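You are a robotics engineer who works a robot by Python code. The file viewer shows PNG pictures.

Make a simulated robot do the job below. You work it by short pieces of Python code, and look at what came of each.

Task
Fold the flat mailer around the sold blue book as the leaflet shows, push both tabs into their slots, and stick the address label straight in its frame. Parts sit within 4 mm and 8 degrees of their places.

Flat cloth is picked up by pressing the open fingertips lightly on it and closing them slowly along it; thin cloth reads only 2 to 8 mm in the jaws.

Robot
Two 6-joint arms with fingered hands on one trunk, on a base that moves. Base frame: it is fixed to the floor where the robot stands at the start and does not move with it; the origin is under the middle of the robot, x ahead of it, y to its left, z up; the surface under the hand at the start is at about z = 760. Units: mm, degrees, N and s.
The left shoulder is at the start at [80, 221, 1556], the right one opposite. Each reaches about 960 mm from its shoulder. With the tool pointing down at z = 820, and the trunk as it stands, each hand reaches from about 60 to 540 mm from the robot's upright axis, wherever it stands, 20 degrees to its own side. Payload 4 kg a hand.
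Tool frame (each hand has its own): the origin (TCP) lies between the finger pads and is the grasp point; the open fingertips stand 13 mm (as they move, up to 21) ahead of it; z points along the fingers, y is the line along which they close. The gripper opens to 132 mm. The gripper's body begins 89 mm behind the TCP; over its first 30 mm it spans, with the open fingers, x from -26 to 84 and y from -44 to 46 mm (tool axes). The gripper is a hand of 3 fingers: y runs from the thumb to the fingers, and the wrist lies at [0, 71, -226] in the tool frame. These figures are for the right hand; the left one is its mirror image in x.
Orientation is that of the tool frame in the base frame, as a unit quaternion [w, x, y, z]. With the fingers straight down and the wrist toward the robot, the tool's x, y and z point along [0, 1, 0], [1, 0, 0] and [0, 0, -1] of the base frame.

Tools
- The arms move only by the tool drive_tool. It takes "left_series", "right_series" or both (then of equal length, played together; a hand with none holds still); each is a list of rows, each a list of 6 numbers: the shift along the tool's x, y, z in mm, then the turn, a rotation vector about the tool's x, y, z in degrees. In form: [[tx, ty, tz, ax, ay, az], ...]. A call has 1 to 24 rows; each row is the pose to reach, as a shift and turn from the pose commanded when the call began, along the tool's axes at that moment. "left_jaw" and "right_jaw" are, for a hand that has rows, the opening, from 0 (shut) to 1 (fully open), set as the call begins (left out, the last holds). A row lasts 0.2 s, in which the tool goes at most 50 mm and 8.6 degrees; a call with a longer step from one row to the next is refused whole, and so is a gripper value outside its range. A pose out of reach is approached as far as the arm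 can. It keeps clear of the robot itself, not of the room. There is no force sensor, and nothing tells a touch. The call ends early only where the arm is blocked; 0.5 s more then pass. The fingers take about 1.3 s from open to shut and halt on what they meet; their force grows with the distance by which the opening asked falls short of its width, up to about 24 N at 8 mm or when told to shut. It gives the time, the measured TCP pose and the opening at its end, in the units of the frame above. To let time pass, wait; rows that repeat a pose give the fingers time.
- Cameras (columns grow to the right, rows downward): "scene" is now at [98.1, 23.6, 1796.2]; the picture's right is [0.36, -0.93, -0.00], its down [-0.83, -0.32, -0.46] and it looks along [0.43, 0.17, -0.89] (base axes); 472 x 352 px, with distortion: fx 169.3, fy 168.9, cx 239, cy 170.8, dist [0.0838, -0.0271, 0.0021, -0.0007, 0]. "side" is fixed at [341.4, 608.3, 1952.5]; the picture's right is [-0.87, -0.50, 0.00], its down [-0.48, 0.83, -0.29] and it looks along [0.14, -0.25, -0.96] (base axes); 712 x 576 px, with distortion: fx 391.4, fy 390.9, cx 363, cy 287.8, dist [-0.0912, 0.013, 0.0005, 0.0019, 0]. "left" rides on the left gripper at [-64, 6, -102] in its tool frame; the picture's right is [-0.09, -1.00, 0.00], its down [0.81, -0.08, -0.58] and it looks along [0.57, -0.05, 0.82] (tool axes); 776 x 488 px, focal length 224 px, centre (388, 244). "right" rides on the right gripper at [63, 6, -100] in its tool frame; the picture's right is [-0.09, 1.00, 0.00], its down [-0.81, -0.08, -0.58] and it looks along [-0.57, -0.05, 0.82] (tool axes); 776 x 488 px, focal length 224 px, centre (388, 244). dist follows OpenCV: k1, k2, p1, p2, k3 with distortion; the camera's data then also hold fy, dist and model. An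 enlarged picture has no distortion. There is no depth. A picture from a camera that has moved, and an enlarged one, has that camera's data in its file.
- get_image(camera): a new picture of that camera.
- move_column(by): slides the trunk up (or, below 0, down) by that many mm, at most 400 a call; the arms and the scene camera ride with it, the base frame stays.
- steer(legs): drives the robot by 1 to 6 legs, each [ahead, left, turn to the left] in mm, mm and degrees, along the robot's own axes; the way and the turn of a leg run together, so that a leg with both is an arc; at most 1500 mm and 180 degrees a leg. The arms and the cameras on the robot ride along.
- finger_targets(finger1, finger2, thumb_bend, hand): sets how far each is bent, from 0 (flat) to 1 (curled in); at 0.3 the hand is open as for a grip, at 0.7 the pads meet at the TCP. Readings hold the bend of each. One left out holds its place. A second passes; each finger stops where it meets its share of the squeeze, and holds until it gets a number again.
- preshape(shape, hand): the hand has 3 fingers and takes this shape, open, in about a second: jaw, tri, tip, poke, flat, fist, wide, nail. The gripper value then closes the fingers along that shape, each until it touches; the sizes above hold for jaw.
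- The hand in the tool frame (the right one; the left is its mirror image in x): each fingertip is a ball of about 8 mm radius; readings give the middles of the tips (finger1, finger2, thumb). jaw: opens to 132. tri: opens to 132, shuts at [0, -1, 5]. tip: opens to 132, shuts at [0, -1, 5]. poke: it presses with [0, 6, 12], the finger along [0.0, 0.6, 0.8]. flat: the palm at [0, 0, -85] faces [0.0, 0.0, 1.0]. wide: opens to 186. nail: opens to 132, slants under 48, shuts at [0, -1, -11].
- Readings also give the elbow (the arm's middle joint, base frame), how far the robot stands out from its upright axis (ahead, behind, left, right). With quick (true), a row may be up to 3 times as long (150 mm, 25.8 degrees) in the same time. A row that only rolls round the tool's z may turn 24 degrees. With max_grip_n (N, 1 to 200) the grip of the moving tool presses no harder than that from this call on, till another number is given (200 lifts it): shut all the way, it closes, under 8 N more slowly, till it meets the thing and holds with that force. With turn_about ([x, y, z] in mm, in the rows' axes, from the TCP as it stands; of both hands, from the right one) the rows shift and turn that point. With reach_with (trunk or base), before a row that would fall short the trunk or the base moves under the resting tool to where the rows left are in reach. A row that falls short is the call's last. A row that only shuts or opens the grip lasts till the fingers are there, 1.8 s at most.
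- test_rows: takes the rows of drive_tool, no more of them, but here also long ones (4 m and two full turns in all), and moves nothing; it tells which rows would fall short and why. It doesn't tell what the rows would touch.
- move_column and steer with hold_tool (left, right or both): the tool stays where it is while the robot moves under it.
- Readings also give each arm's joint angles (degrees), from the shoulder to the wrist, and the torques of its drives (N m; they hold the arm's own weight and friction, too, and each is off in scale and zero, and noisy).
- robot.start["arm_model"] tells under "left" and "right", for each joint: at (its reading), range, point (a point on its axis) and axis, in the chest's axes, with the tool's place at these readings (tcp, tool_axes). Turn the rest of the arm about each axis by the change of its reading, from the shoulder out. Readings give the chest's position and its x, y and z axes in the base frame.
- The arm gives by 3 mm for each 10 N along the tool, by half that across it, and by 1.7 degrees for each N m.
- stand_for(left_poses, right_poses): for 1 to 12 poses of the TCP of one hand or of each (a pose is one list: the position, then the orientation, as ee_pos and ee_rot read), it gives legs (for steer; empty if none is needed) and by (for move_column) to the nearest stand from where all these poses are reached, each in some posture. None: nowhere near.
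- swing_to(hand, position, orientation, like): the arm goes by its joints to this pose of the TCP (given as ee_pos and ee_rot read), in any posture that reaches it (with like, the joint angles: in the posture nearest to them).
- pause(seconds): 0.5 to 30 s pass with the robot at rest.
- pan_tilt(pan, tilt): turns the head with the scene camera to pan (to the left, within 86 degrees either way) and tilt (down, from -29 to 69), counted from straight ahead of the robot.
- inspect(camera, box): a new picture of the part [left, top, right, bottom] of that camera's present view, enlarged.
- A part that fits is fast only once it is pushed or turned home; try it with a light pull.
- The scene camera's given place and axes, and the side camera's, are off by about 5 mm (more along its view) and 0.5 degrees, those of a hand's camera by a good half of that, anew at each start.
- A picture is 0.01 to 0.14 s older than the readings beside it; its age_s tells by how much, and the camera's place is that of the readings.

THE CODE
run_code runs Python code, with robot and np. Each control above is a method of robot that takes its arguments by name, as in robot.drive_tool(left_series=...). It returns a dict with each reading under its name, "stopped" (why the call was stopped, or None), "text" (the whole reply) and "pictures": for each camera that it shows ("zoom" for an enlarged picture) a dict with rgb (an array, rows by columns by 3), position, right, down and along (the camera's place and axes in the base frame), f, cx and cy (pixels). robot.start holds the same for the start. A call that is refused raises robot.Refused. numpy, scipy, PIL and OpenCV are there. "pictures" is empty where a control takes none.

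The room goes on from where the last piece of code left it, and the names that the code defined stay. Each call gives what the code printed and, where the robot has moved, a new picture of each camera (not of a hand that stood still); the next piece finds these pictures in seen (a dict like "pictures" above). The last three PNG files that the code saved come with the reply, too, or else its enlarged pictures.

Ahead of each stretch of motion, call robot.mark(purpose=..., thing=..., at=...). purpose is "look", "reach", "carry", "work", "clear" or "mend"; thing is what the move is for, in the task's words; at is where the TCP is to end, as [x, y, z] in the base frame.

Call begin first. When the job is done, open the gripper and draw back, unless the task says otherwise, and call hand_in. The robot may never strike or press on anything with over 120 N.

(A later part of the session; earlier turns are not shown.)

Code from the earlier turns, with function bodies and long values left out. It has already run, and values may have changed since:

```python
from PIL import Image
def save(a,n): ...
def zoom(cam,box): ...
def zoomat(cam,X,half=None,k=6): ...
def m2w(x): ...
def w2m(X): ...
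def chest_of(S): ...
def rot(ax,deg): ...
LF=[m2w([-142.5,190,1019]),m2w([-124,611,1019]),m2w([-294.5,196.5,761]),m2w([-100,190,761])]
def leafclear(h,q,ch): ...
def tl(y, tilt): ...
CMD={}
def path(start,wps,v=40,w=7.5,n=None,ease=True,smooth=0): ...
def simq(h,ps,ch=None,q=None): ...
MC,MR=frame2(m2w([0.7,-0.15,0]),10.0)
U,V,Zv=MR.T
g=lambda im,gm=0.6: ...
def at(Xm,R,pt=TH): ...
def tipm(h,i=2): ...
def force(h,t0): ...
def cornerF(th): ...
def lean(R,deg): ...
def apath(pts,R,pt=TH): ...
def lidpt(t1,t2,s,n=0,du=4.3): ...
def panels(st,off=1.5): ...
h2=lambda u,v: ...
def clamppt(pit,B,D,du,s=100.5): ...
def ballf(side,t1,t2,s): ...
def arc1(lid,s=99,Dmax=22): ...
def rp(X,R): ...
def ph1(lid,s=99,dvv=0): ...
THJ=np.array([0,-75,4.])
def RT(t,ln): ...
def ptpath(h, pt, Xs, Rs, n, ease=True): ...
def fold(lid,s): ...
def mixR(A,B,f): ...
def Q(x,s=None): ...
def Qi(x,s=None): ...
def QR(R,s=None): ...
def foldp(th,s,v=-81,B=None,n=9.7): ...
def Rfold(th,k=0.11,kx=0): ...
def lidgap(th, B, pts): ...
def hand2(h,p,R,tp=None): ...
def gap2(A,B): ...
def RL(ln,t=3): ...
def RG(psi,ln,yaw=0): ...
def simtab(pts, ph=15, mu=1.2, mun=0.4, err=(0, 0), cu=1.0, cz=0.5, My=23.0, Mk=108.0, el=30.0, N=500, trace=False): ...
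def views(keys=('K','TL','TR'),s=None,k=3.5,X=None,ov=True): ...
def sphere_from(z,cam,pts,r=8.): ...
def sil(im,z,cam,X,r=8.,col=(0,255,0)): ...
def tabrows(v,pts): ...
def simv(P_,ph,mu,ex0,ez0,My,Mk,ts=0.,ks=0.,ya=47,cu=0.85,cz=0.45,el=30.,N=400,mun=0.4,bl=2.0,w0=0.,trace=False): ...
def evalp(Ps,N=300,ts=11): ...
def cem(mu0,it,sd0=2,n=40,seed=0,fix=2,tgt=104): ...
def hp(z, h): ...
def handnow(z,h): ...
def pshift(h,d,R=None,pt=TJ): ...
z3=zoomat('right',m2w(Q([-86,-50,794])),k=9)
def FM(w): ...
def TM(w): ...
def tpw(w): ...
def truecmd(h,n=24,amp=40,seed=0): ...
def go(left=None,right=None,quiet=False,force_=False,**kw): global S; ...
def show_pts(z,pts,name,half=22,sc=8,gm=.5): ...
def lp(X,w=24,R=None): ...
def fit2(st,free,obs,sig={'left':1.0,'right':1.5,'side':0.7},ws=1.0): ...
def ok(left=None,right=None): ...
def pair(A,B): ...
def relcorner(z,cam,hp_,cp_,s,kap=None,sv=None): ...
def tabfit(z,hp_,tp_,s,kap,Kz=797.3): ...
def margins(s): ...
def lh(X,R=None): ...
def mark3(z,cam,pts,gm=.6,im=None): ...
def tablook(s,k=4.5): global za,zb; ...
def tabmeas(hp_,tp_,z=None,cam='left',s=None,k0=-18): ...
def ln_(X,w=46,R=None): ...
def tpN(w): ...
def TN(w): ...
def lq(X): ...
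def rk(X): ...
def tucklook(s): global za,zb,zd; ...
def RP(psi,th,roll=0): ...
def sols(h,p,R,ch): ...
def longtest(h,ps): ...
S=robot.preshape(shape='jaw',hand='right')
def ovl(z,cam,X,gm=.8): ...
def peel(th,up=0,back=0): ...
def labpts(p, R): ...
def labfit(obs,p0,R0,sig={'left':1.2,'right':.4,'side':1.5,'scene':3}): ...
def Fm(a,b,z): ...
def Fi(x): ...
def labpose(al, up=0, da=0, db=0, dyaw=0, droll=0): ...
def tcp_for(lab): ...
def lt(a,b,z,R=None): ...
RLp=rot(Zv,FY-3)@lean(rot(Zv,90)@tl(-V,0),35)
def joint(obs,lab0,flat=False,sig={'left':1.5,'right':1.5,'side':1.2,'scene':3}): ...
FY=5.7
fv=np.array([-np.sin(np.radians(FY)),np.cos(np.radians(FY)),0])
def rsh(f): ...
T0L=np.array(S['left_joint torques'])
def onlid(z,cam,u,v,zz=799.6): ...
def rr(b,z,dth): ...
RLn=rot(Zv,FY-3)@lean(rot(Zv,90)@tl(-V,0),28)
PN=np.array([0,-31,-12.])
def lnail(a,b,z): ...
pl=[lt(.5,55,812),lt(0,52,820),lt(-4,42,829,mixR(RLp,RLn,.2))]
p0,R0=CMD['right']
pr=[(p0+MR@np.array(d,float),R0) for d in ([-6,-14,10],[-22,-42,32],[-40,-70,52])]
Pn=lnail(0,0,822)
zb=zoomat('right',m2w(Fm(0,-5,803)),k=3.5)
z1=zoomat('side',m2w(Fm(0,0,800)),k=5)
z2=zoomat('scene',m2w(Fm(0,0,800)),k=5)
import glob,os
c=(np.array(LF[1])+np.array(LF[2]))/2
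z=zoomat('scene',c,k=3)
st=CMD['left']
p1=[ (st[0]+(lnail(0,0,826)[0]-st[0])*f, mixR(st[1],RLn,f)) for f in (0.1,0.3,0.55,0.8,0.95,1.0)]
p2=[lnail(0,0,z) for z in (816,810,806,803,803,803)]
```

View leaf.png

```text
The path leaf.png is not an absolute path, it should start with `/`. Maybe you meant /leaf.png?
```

```python
print(os.getcwd())
z=zoomat('scene',(np.array(LF[0])+np.array(LF[1])+2*np.array(LF[2]))/4*0+np.array([230,600,860.]),k=6);save(z['rgb'],'z1.png')
save(np.array(Image.open('leaf.png')),'leaf2.png')
```

```text
/workdir/runs/start0
at 245 s; pictures: z1.png, leaf2.png
```

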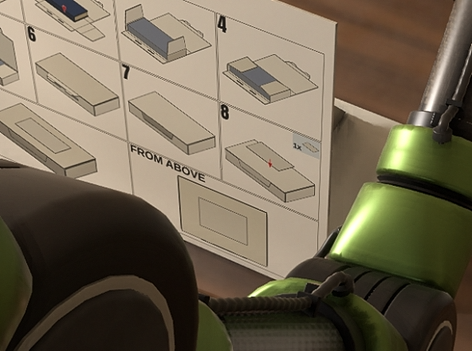

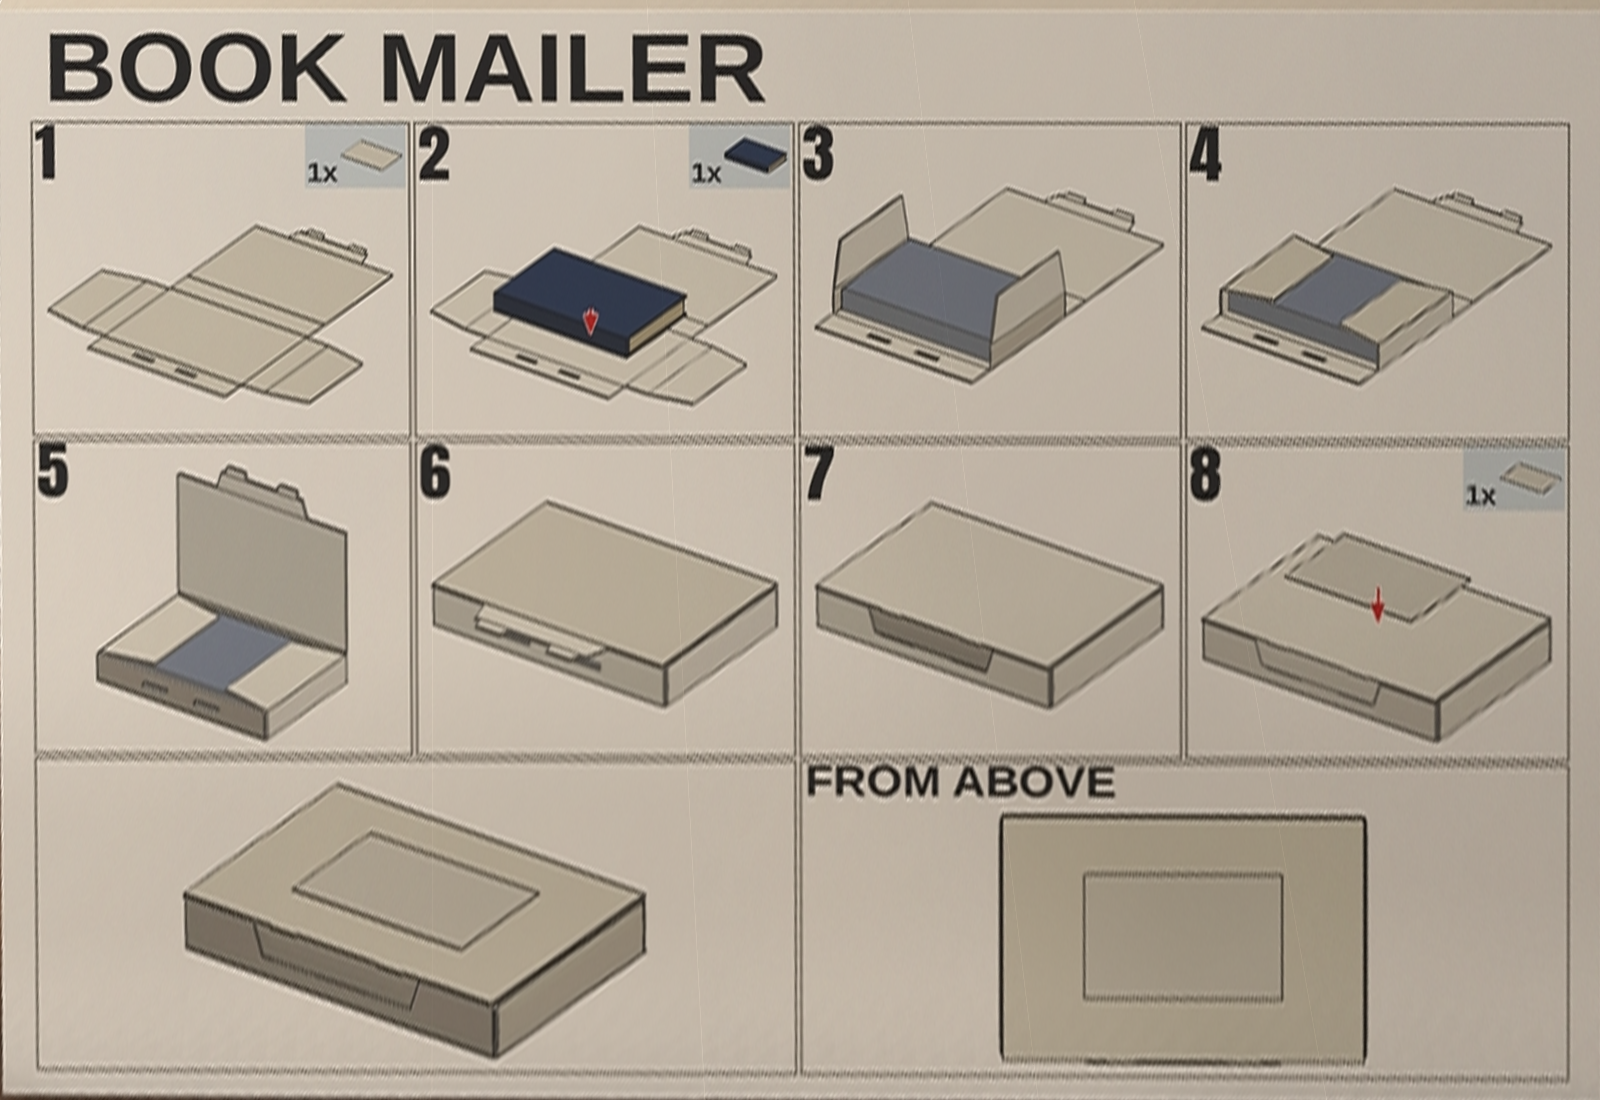

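```python
st=CMD['left']
p1=[(st[0]+(lnail(0,0,824)[0]-st[0])*f, mixR(st[1],RLn,f)) for f in (0.05,0.17,0.38,0.62,0.85,1.0)]
p2=[lnail(0,0,z) for z in (816,811,807,804,803,803)]
robot.mark(purpose='work',thing='address label',at=[float(x) for x in p2[-1][0]])
go(p1+p2,left_jaw=44/132)
print(np.round(Fi(tipm('left')),1), np.round(force('left',T0L)[:3]@MR,1))
z2=zoomat('scene',m2w(Fm(0,0,800)),k=6);save(z2['rgb'],'z2.png')
save(robot.get_image(camera='left')['pictures']['left']['rgb'],'l.png')
```

```text
left m [ 15.4  30.  810.5] err [ 0.9 -1.8  3.5] ang 0.9 w 42.9 q [-1, 10, 82, 1, -105, 4] tips [[-12.3, 29.8, -10.5], [11.9, 30.8, -10.3], [-0.6, -28.9, -13.4]]
t 247.7 stopped None chest [-5.5, 74.8, 1432.2] base [-4.5, 75.3, 9.8]
[  1.8  -2.5 809.2] [ 1.9 -0.3 -8. ]
at 248 s; pictures: scene, left, side, z2.png, l.png
```

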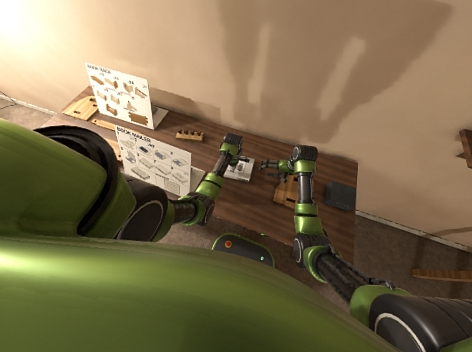

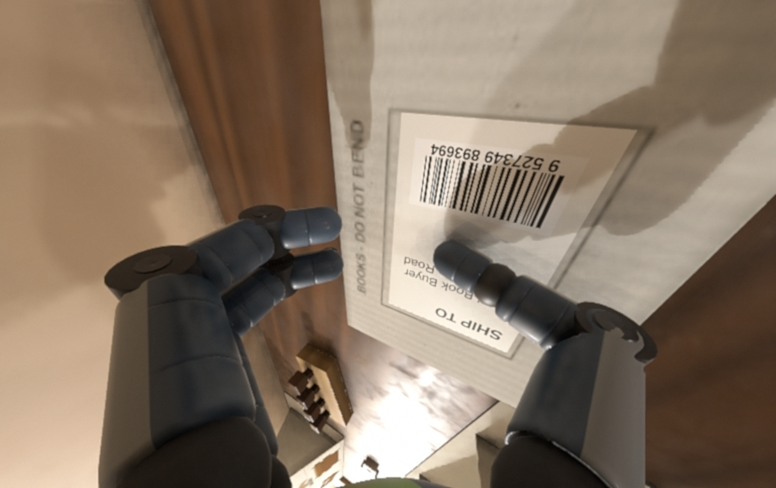

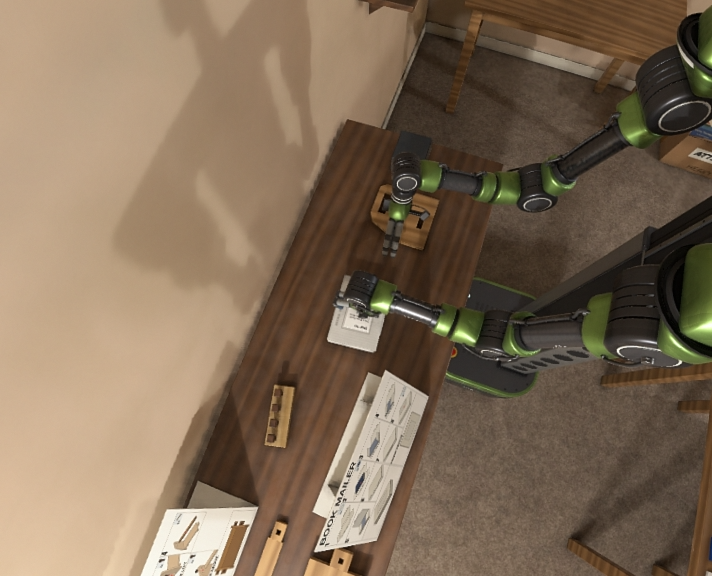

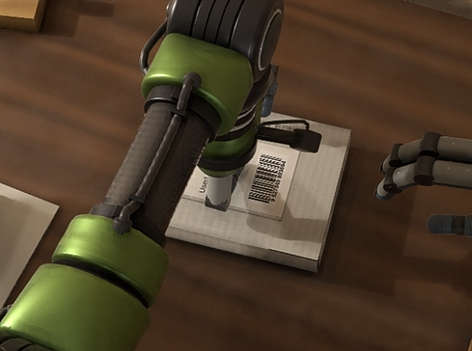

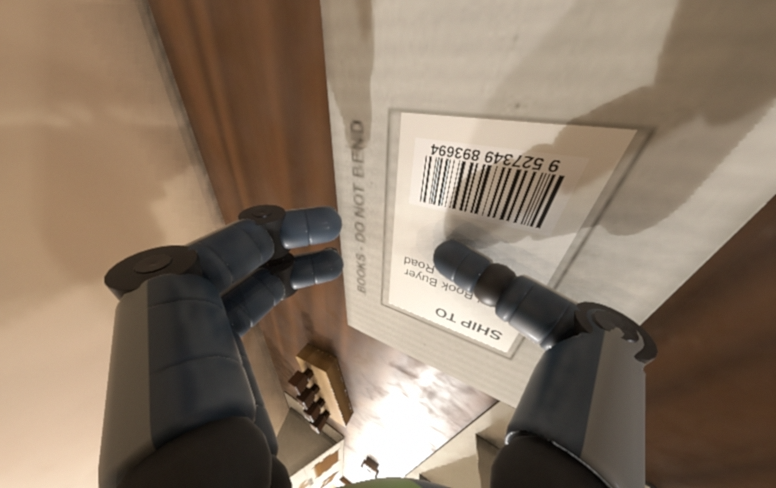

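```python
zp=799.5
ps=[lnail(0,0,801),lnail(0,0,zp),lnail(0,0,zp)]+[lnail(a,b,zp) for a,b in [(1,-5),(4,-15),(8,-27),(12,-38),(14,-44)]]
robot.mark(purpose='work',thing='address label',at=[float(x) for x in ps[-1][0]])
go(ps)
print(np.round(Fi(tipm('left')),1), np.round(force('left',T0L)[:3]@MR,1))
z2=zoomat('side',m2w(Fm(0,0,800)),k=6);save(z2['rgb'],'z2.png')
```

```text
left m [ 32.9  -8.7 811.6] err [0.  1.8 8.1] ang 1.0 w 42.9 q [-6, 14, 77, 2, -104, 8] tips [[-12.3, 29.8, -10.5], [11.9, 30.8, -10.3], [-0.1, -30.7, -12.3]]
t 250.0 stopped None chest [-6.5, 74.5, 1432.3] base [-4.5, 75.3, 9.8]
[ 14.3 -42.  808.5] [ -0.8  -8.9 -16.1]
at 250 s; pictures: scene, left, side, z2.png
```

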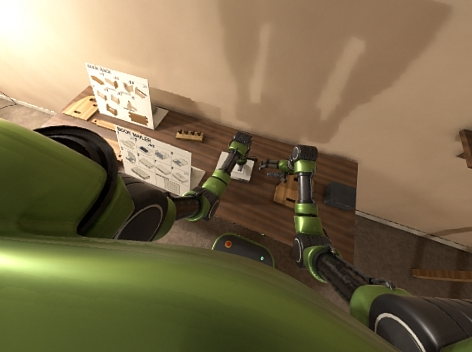

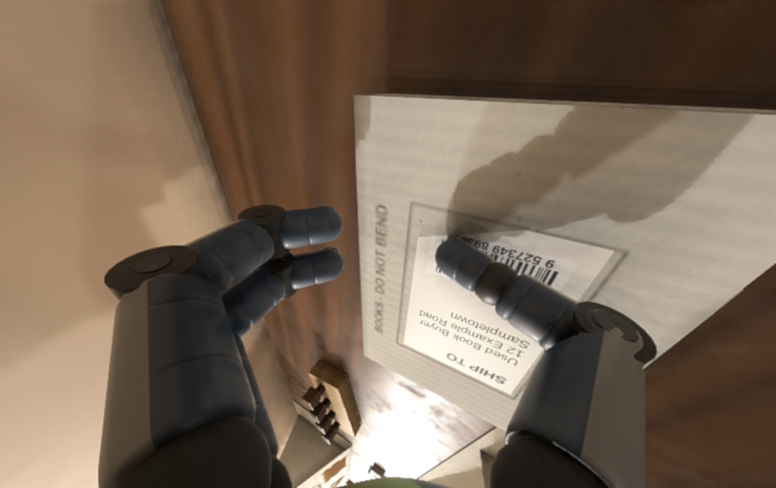

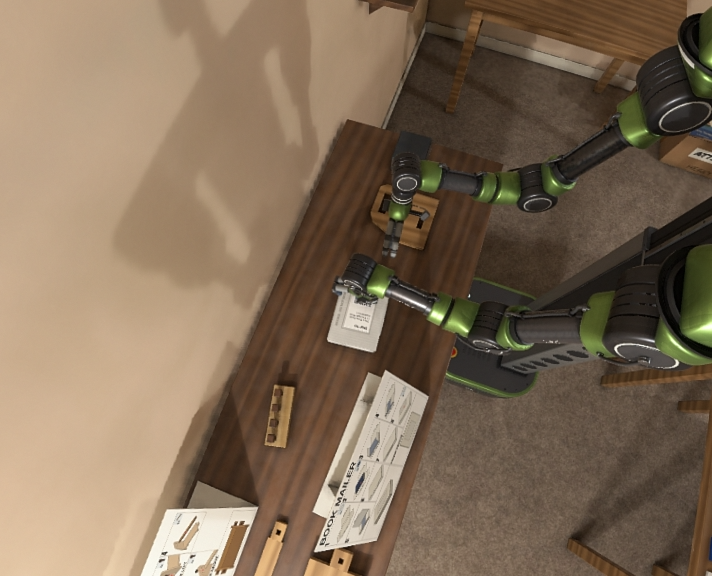

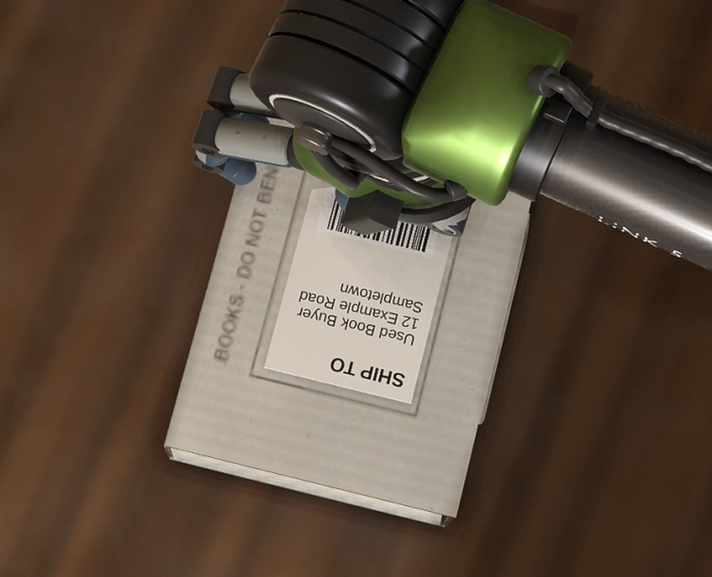

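```python
zp=800.3
pts=[(9,-46),(-3,-47),(-14,-44),(-20,-33),(-21,-17),(-21,0),(-21,17),(-20,33),(-14,43),(-3,46),(9,45),(17,40)]
ps=[lnail(a,b,zp) for a,b in pts]+[lnail(19,36,803),lnail(19,35,810),lnail(17,35,822)]
robot.mark(purpose='work',thing='address label',at=[float(x) for x in ps[-1][0]])
go(ps)
print(np.round(Fi(tipm('left')),1), np.round(force('left',T0L)[:3]@MR,1))
z2=zoomat('scene',m2w(Fm(0,0,800)),k=6);save(z2['rgb'],'z2.png')
```

```text
left m [ 29.6  68.1 823.6] err [ 1.6 -0.2 -2.4] ang 0.5 w 47.0 q [4, 12, 82, 0, -106, -1] tips [[-12.3, 29.8, -10.5], [11.9, 30.8, -10.3], [-0.8, -34.6, -9.9]]
t 253.5 stopped None chest [-3.7, 75.9, 1432.7] base [-4.3, 75.2, 9.7]
[ 16.3  34.1 816.4] [-1.3 -0.4  4.7]
at 254 s; pictures: scene, left, side, z2.png
```

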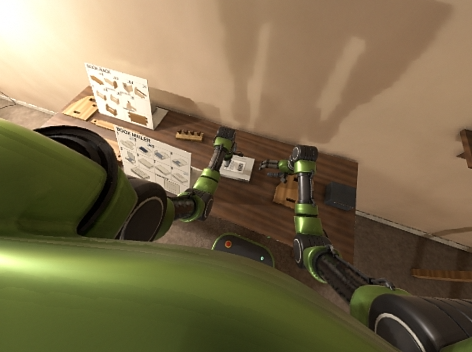

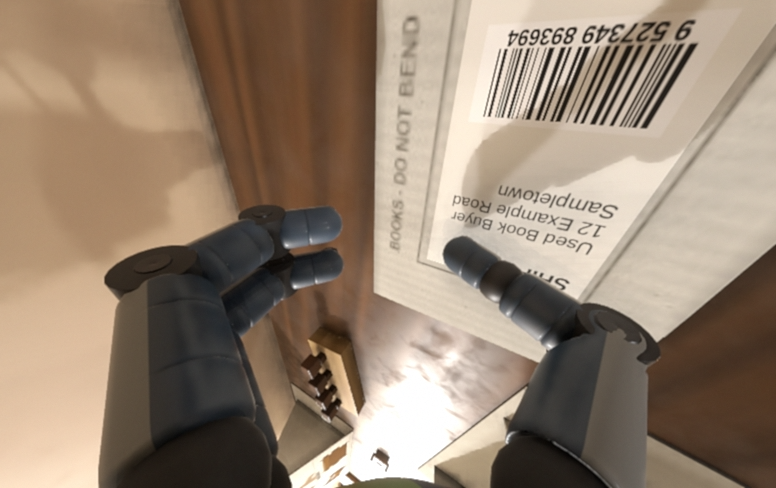

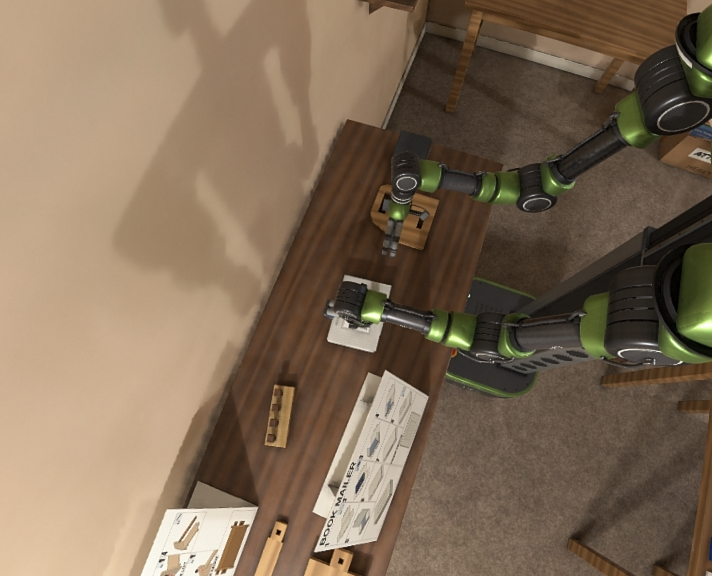

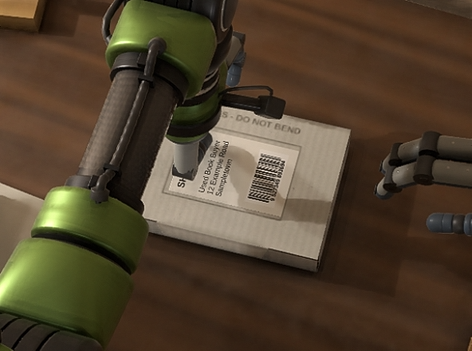

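```python
ch=chest_of(S)
def leanR(R,d): return rot(MR@fv,d)@R
for d in (-10,10): print(d,np.round(leanR(RLn,d)[:,2]@MR,2))
print(np.round(RLn[:,2]@MR,2),np.round(RLp[:,2]@MR,2))
sgn=-1 if (leanR(RLn,-10)[:,2]@MR)[0]>(RLn[:,2]@MR)[0] else 1
for tgt,ln in [((-110,50,880),10),((-150,40,900),12),((-170,40,930),20),((-150,40,940),20),((-190,40,930),20)]:
    P=(m2w(np.array(tgt,float)),leanR(RLn,sgn*ln))
    ps=path(CMD['left'],[(CMD['left'][0]+[0,0,30],CMD['left'][1]),P],v=42,w=6,smooth=3)
    qs=simq('left',ps)
    print(tgt,ln,len(ps),ok(ps),np.round(qs[-1][0]),round(min(leafclear('left',q,ch) for q,e in qs)))
for tgt in [(-110,-175,950),(-130,-180,950),(-150,-185,950)]:
    P=(m2w(np.array(tgt,float)),CMD['right'][1])
    ps=path(CMD['right'],[P],v=30)
    print(tgt,len(ps),ok(None,ps),np.round(simq('right',ps)[-1][0]))
print([ (j['range']) for j in robot.start['arm_model']['left']['joints']] if 'joints' in robot.start['arm_model']['left'] else robot.start['arm_model']['left'].keys())
```

```text
-10 [ 0.6  0.  -0.8]
10 [ 0.3  0.  -0.9]
[ 0.5  0.  -0.9] [ 0.6  0.  -0.8]
(-110, 50, 880) 10 6 OK [   2.  -14.    0.  118.   -1. -105.    1.] 93
(-150, 40, 900) 12 7 OK [  -1.  -22.    0.  126.   -1. -104.    3.] 96
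(-170, 40, 930) 20 7 OK [ -2. -30.   0. 134.  -2. -96.   4.] 95
(-150, 40, 940) 20 7 OK [ -1. -26.   0. 133.  -2. -99.   4.] 96
(-190, 40, 930) 20 8 OK [ -2. -33.   0. 135.  -2. -94.   5.] 94
(-110, -175, 950) 4 OK [ -16.    4.    0.  107.   10. -110.  -77.]
(-130, -180, 950) 5 OK [ -16.    1.    0.  111.   10. -110.  -77.]
(-150, -185, 950) 5 OK [ -16.   -2.    0.  114.   10. -111.  -77.]
dict_keys(['at', 'range', 'point', 'axis', 'slides', 'tcp', 'tool_axes'])
at 254 s; pictures: scene, side
```

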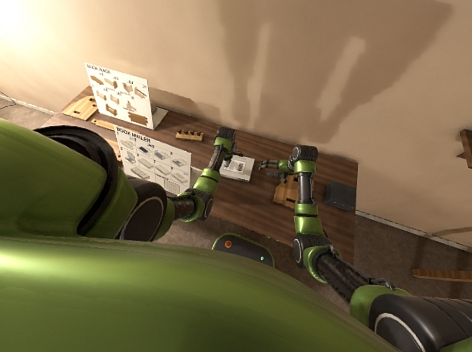

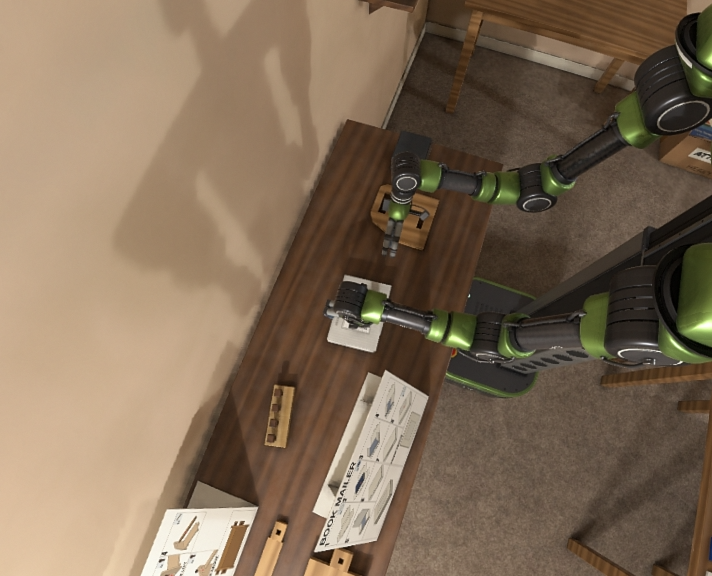

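```python
PL=(m2w(np.array([-170.,40,925])),leanR(RLn,sgn*18))
P1=(m2w(np.array([8.,66,868])),leanR(RLn,sgn*5))
robot.mark(purpose='clear',thing='mailer',at=[float(x) for x in PL[0]])
st=CMD['left']
ps=[(st[0]+np.array([0,0,18.]),mixR(st[1],P1[1],.35)),P1]
go(ps,quiet=True)
psl=path(CMD['left'],[(m2w(np.array([-60.,58,910])),leanR(RLn,sgn*11)),PL],v=40,w=6,smooth=3)
PR=(m2w(np.array([-125.,-185,940])),CMD['right'][1])
psr=path(CMD['right'],[PR],n=len(psl))
print(len(psl),len(psr))
go(psl,psr,left_jaw=1.0,right_jaw=1.0)
z1=zoomat('side',m2w(Fm(0,0,800)),k=6);save(z1['rgb'],'z1.png')
z2=zoomat('scene',m2w(Fm(0,0,800)),k=6);save(z2['rgb'],'z2.png')
z3=zoomat('left',m2w(Fm(-60,0,790)),k=2.5);save(z3['rgb'],'z3.png')
```

```text
6 6
Traceback (most recent call last):
  File "code257", line 11, in <module>
    go(psl,psr,left_jaw=1.0,right_jaw=1.0)
    ~~^^^^^^^^^^^^^^^^^^^^^^^^^^^^^^^^^^^^
  File "code181", line 13, in go
    _go0(left,right,quiet=quiet,**kw)
    ~~~~^^^^^^^^^^^^^^^^^^^^^^^^^^^^^
  File "code22", line 49, in go
    if not quiet or S['stopped']: show(S,[h for h,ps in [('left',left),('right',right)] if ps])
                                  ~~~~^^^^^^^^^^^^^^^^^^^^^^^^^^^^^^^^^^^^^^^^^^^^^^^^^^^^^^^^^
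  File "code22", line 36, in show
    print(h,'m',w2m(p),'err',(p-CMD[h][0])@MR,'ang %.1f'%angd(R,CMD[h][1]),'w',S[h+'_grip_width'],'q',qs(S[h+'_joint angles']),'tips',S[h+'_fingertips'])
                                                                                                      ~~^^^^^^^^^^^^^^^^^^^^^^
TypeError: 'list' object is not callable
at 257 s; pictures: scene, right, left, side
```

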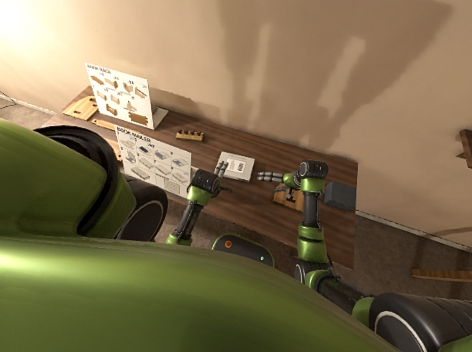

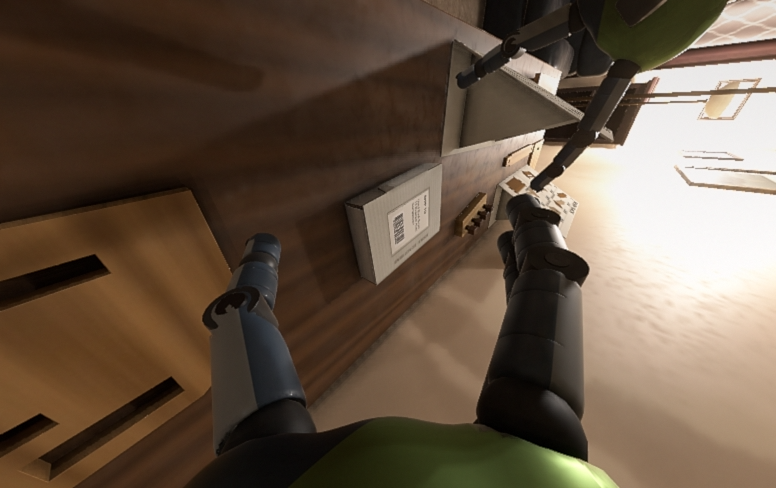

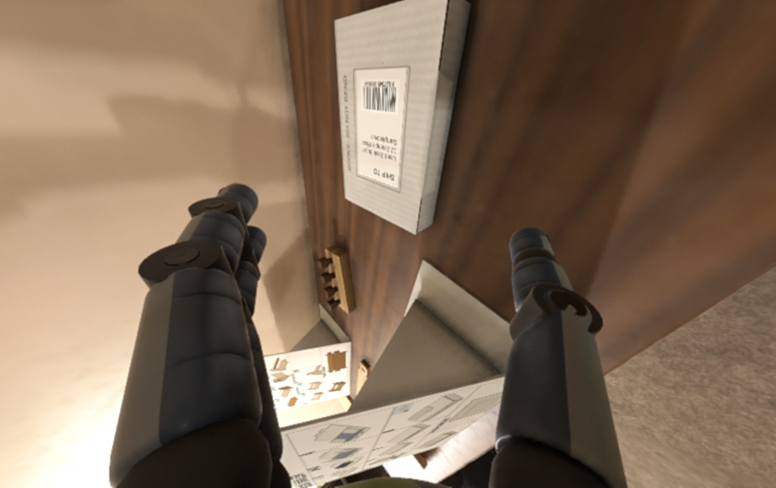

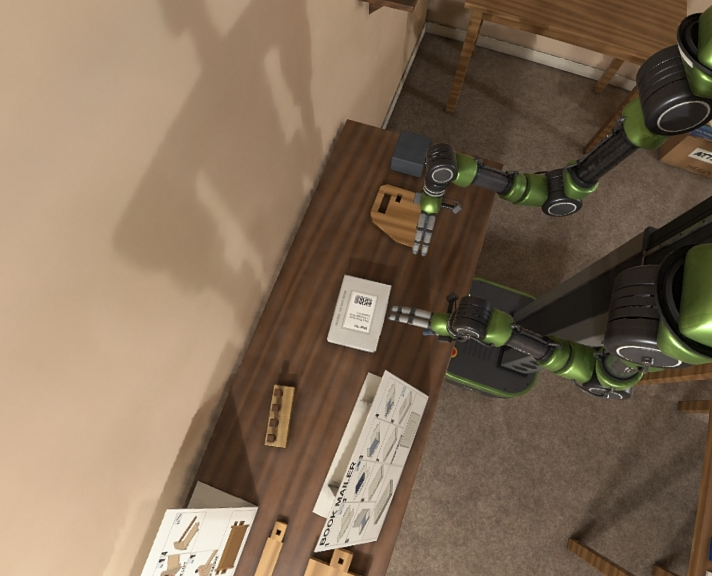

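```python
print(S['stopped'],S['left_grip_width'],S['right_grip_width'],np.round(w2m(np.array(S['left_ee_pos']))),np.round(w2m(np.array(S['right_ee_pos']))))
z1=zoomat('side',m2w(Fm(0,0,800)),k=6);save(np.array(Image.fromarray(np.asarray(z1['rgb'],np.uint8)).resize((1424,1152),Image.BICUBIC)),'z1.png')
z2=zoomat('scene',m2w(Fm(-20,0,790)),k=6);save(np.array(Image.fromarray(np.asarray(z2['rgb'],np.uint8)).resize((1416,1056),Image.BICUBIC)),'z2.png')
z3=zoom('left',[290,0,530,240]);print(z3['rgb'].shape);save(np.rot90(np.array(Image.fromarray(np.asarray(z3['rgb'],np.uint8)).resize((z3['rgb'].shape[1]*2,z3['rgb'].shape[0]*2),Image.BICUBIC)),-1),'z3.png')
```

```text
None 131.9 131.0 [-169.   40.  924.] [-124. -187.  938.]
(488, 776, 3)
at 257 s; pictures: z1.png, z2.png, z3.png
```

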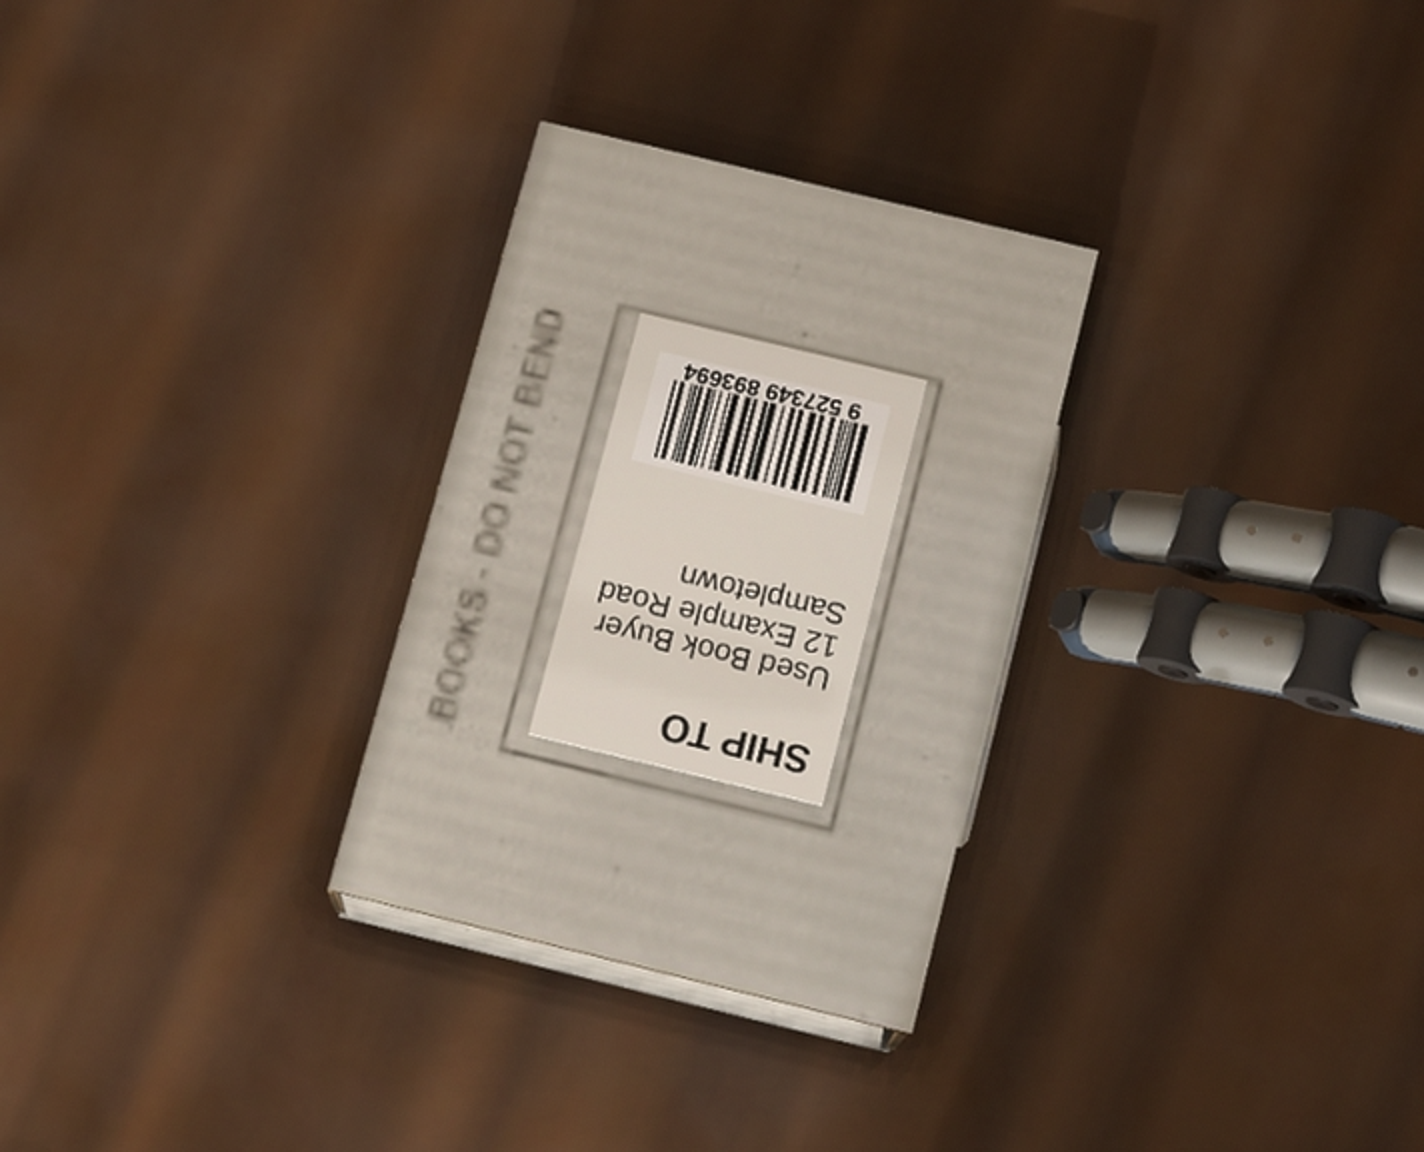

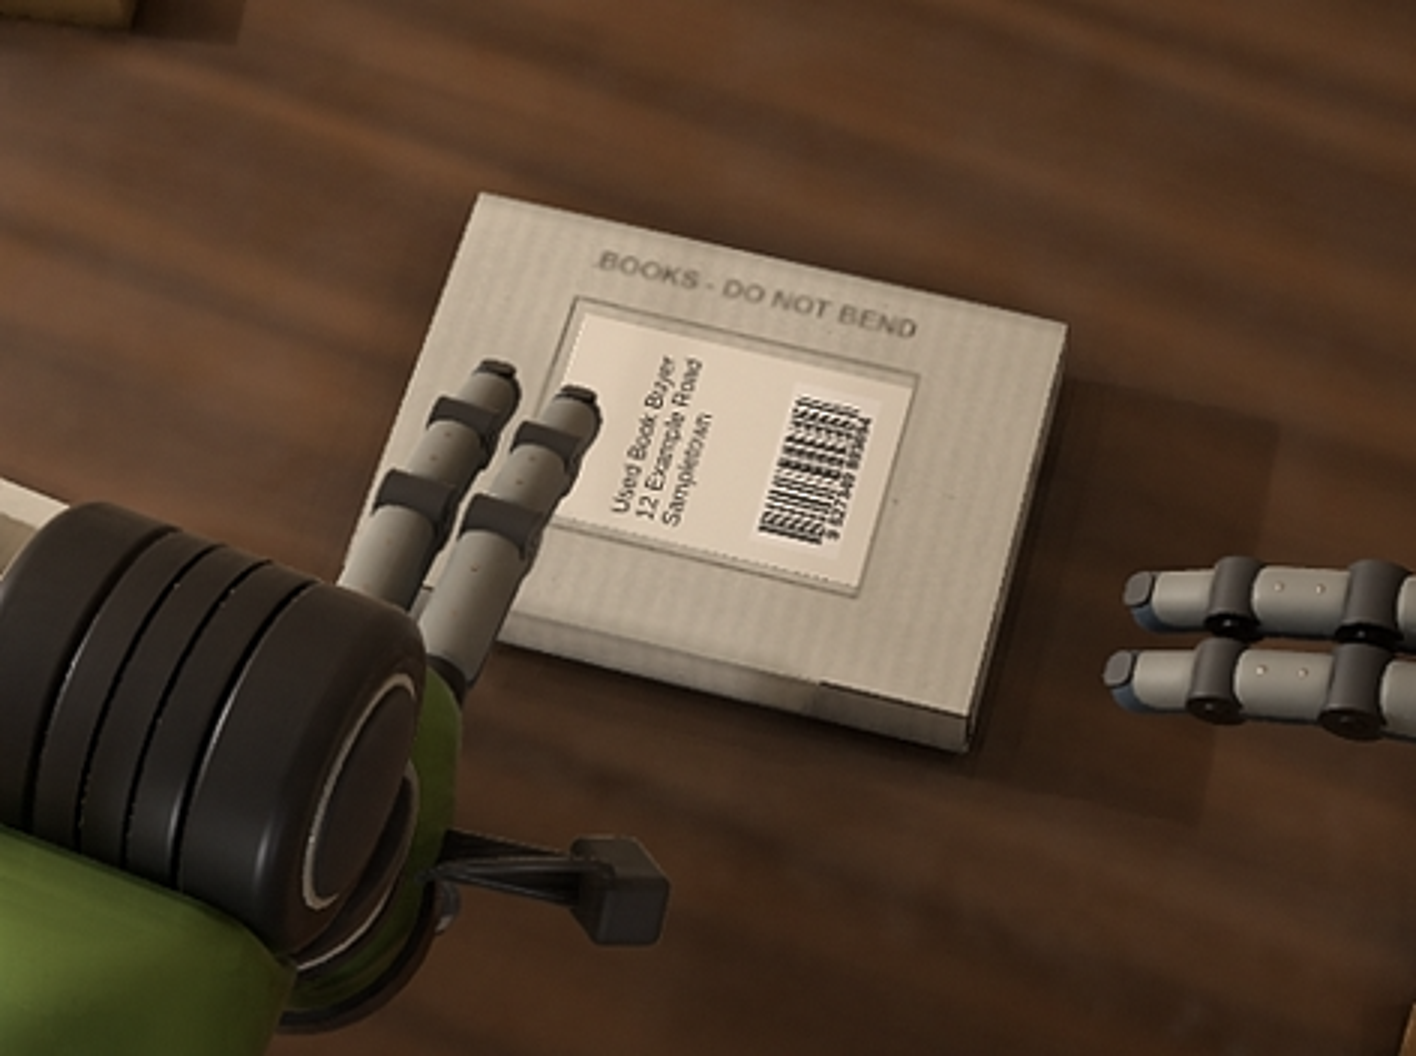

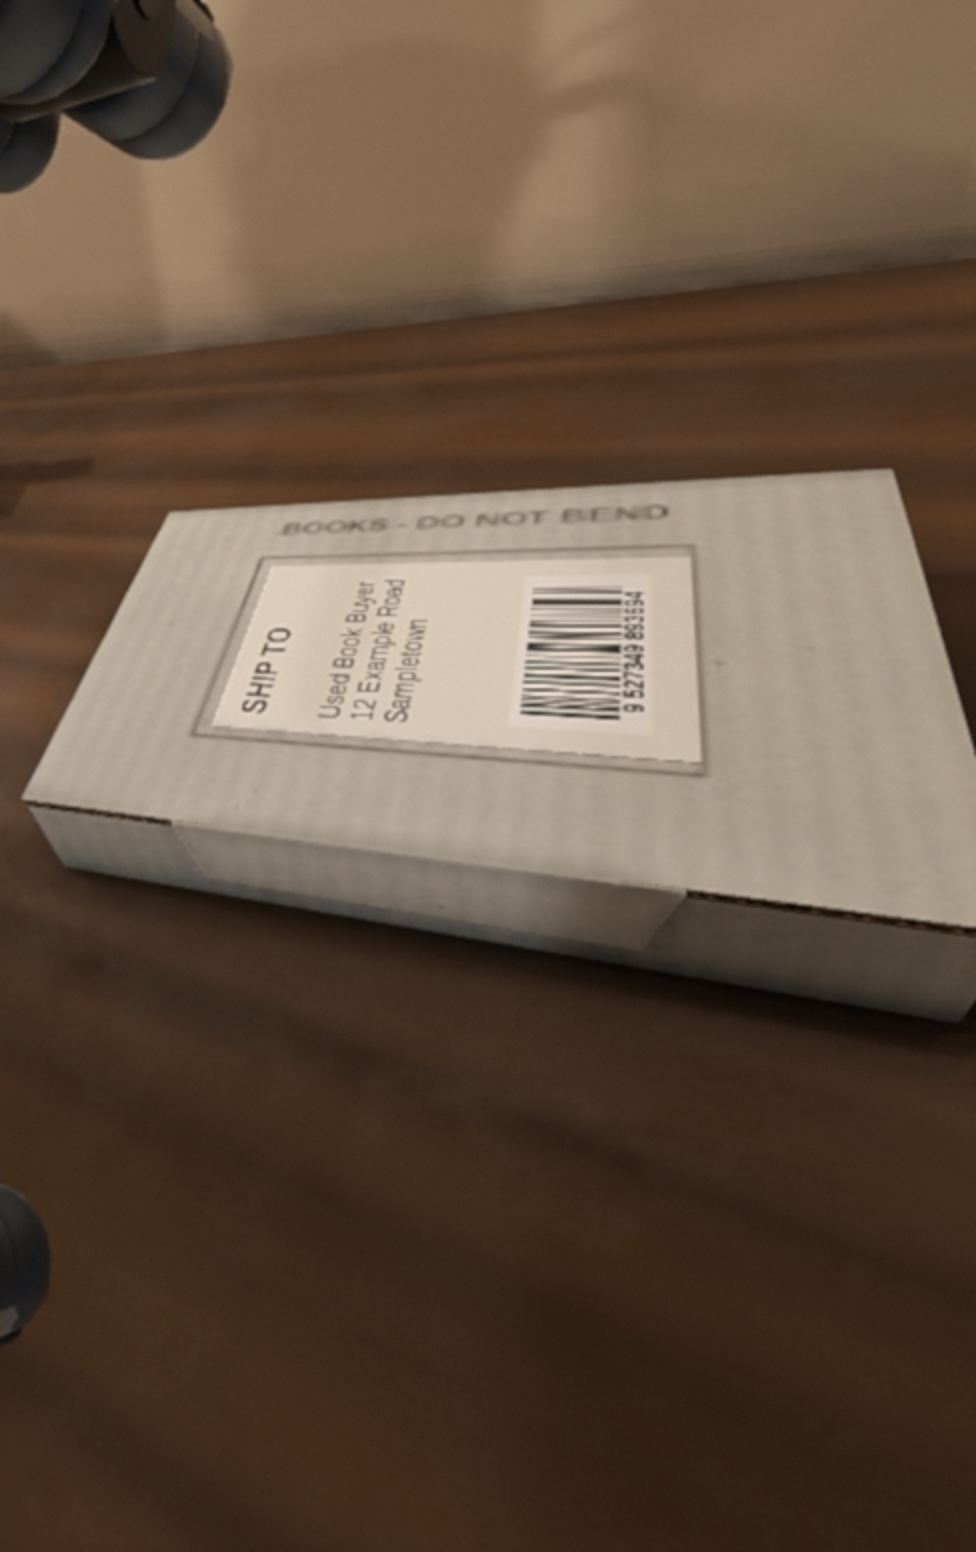

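```python
import cv2
fr=np.float32([[620,304],[942,380],[832,829],[501,749]]);lb=np.float32([[639,313],[926,379],[822,806],[529,735]])
H=cv2.getPerspectiveTransform(fr,np.float32([[42.75,-59.65],[-42.75,-59.65],[-42.75,59.65],[42.75,59.65]]))
Y=cv2.perspectiveTransform(lb[None],H)[0];d=Y[3]-Y[0]+Y[2]-Y[1]
print(np.round(Y,1),'centre',np.round(Y.mean(0),1),'yaw',np.degrees(np.arctan2(d[0],d[1])))
a=np.asarray(robot.start['pictures']['side']['rgb'],np.uint8);b=np.asarray(robot.get_image(camera='side')['pictures']['side']['rgb'],np.uint8)
save(np.hstack([cv2.resize(x[100:576,130:520],None,fx=2,fy=2) for x in (a,b)]),'cmp.png')
z4=zoomat('right',m2w(Fm(-50,0,785)),k=5);save(np.rot90(np.asarray(z4['rgb'],np.uint8),1),'z4.png')
```

```text
[[ 37.4 -58.5]
 [-38.7 -58.9]
 [-38.9  54.6]
 [ 36.8  54.6]] centre [-0.9 -2.1] yaw -0.20451261
at 257 s; pictures: cmp.png, z4.png
```

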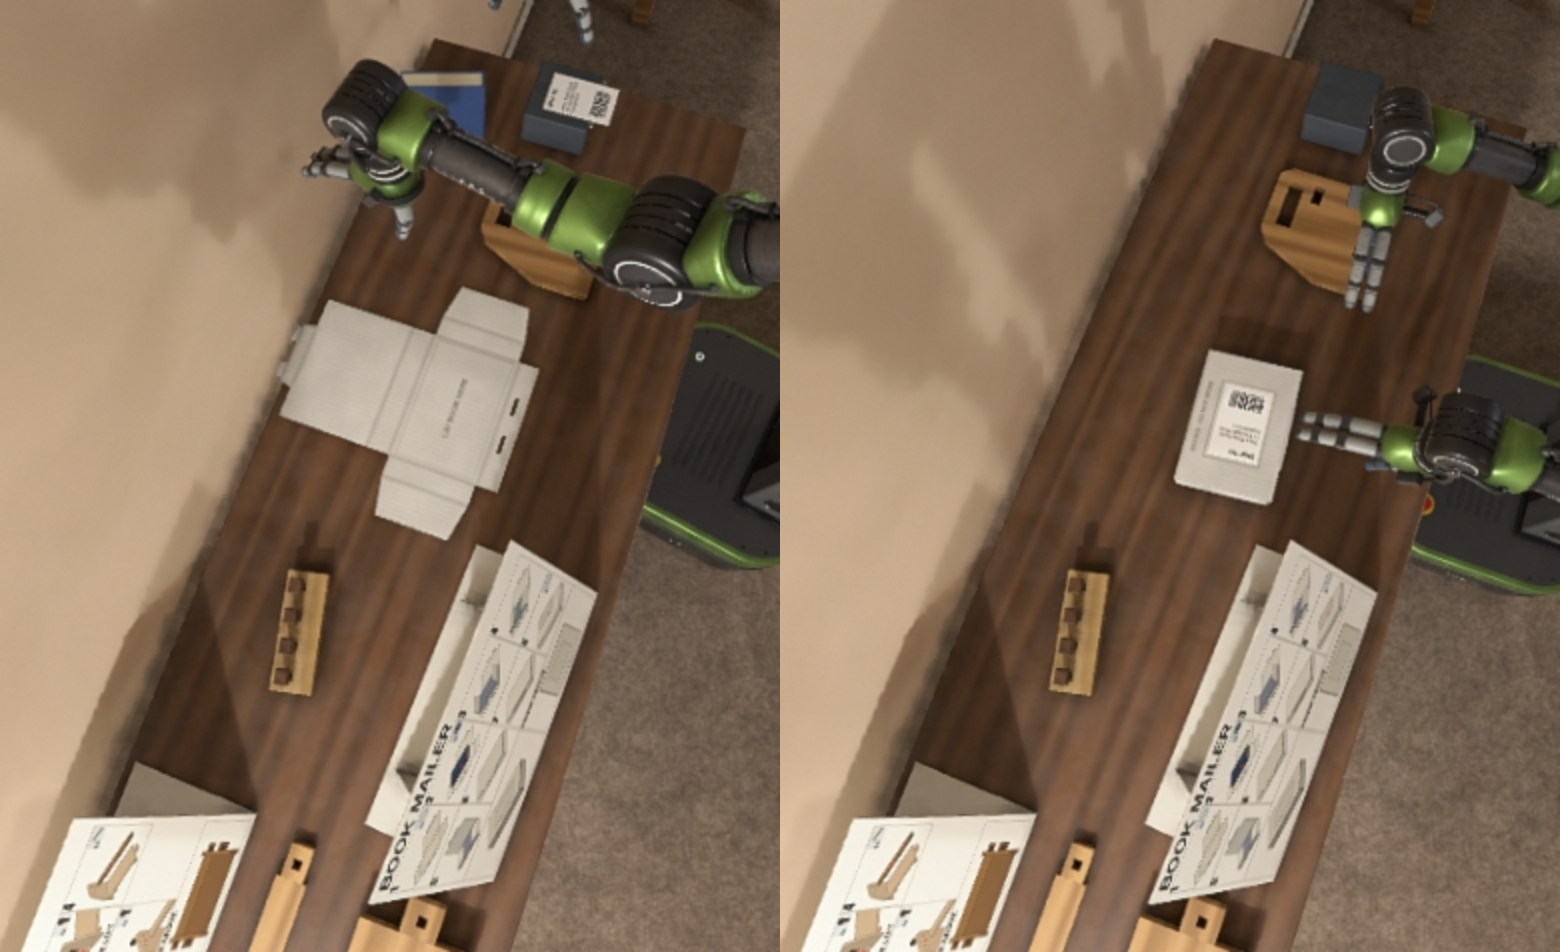

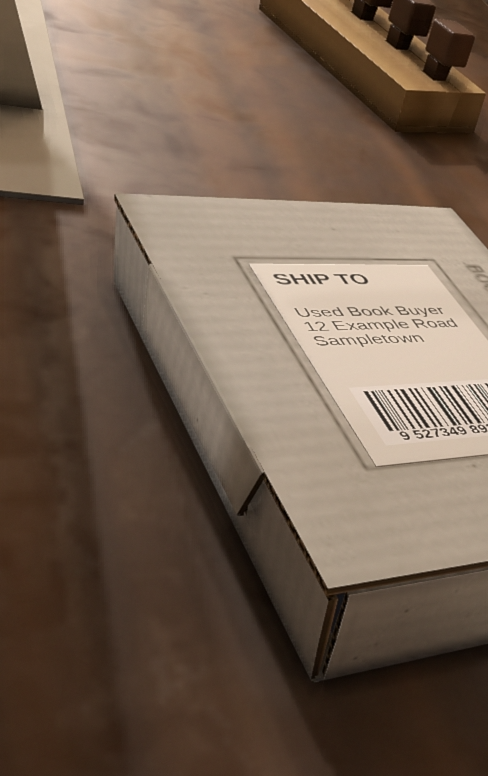

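Request:
hand_in()

```text
Handed in.
```

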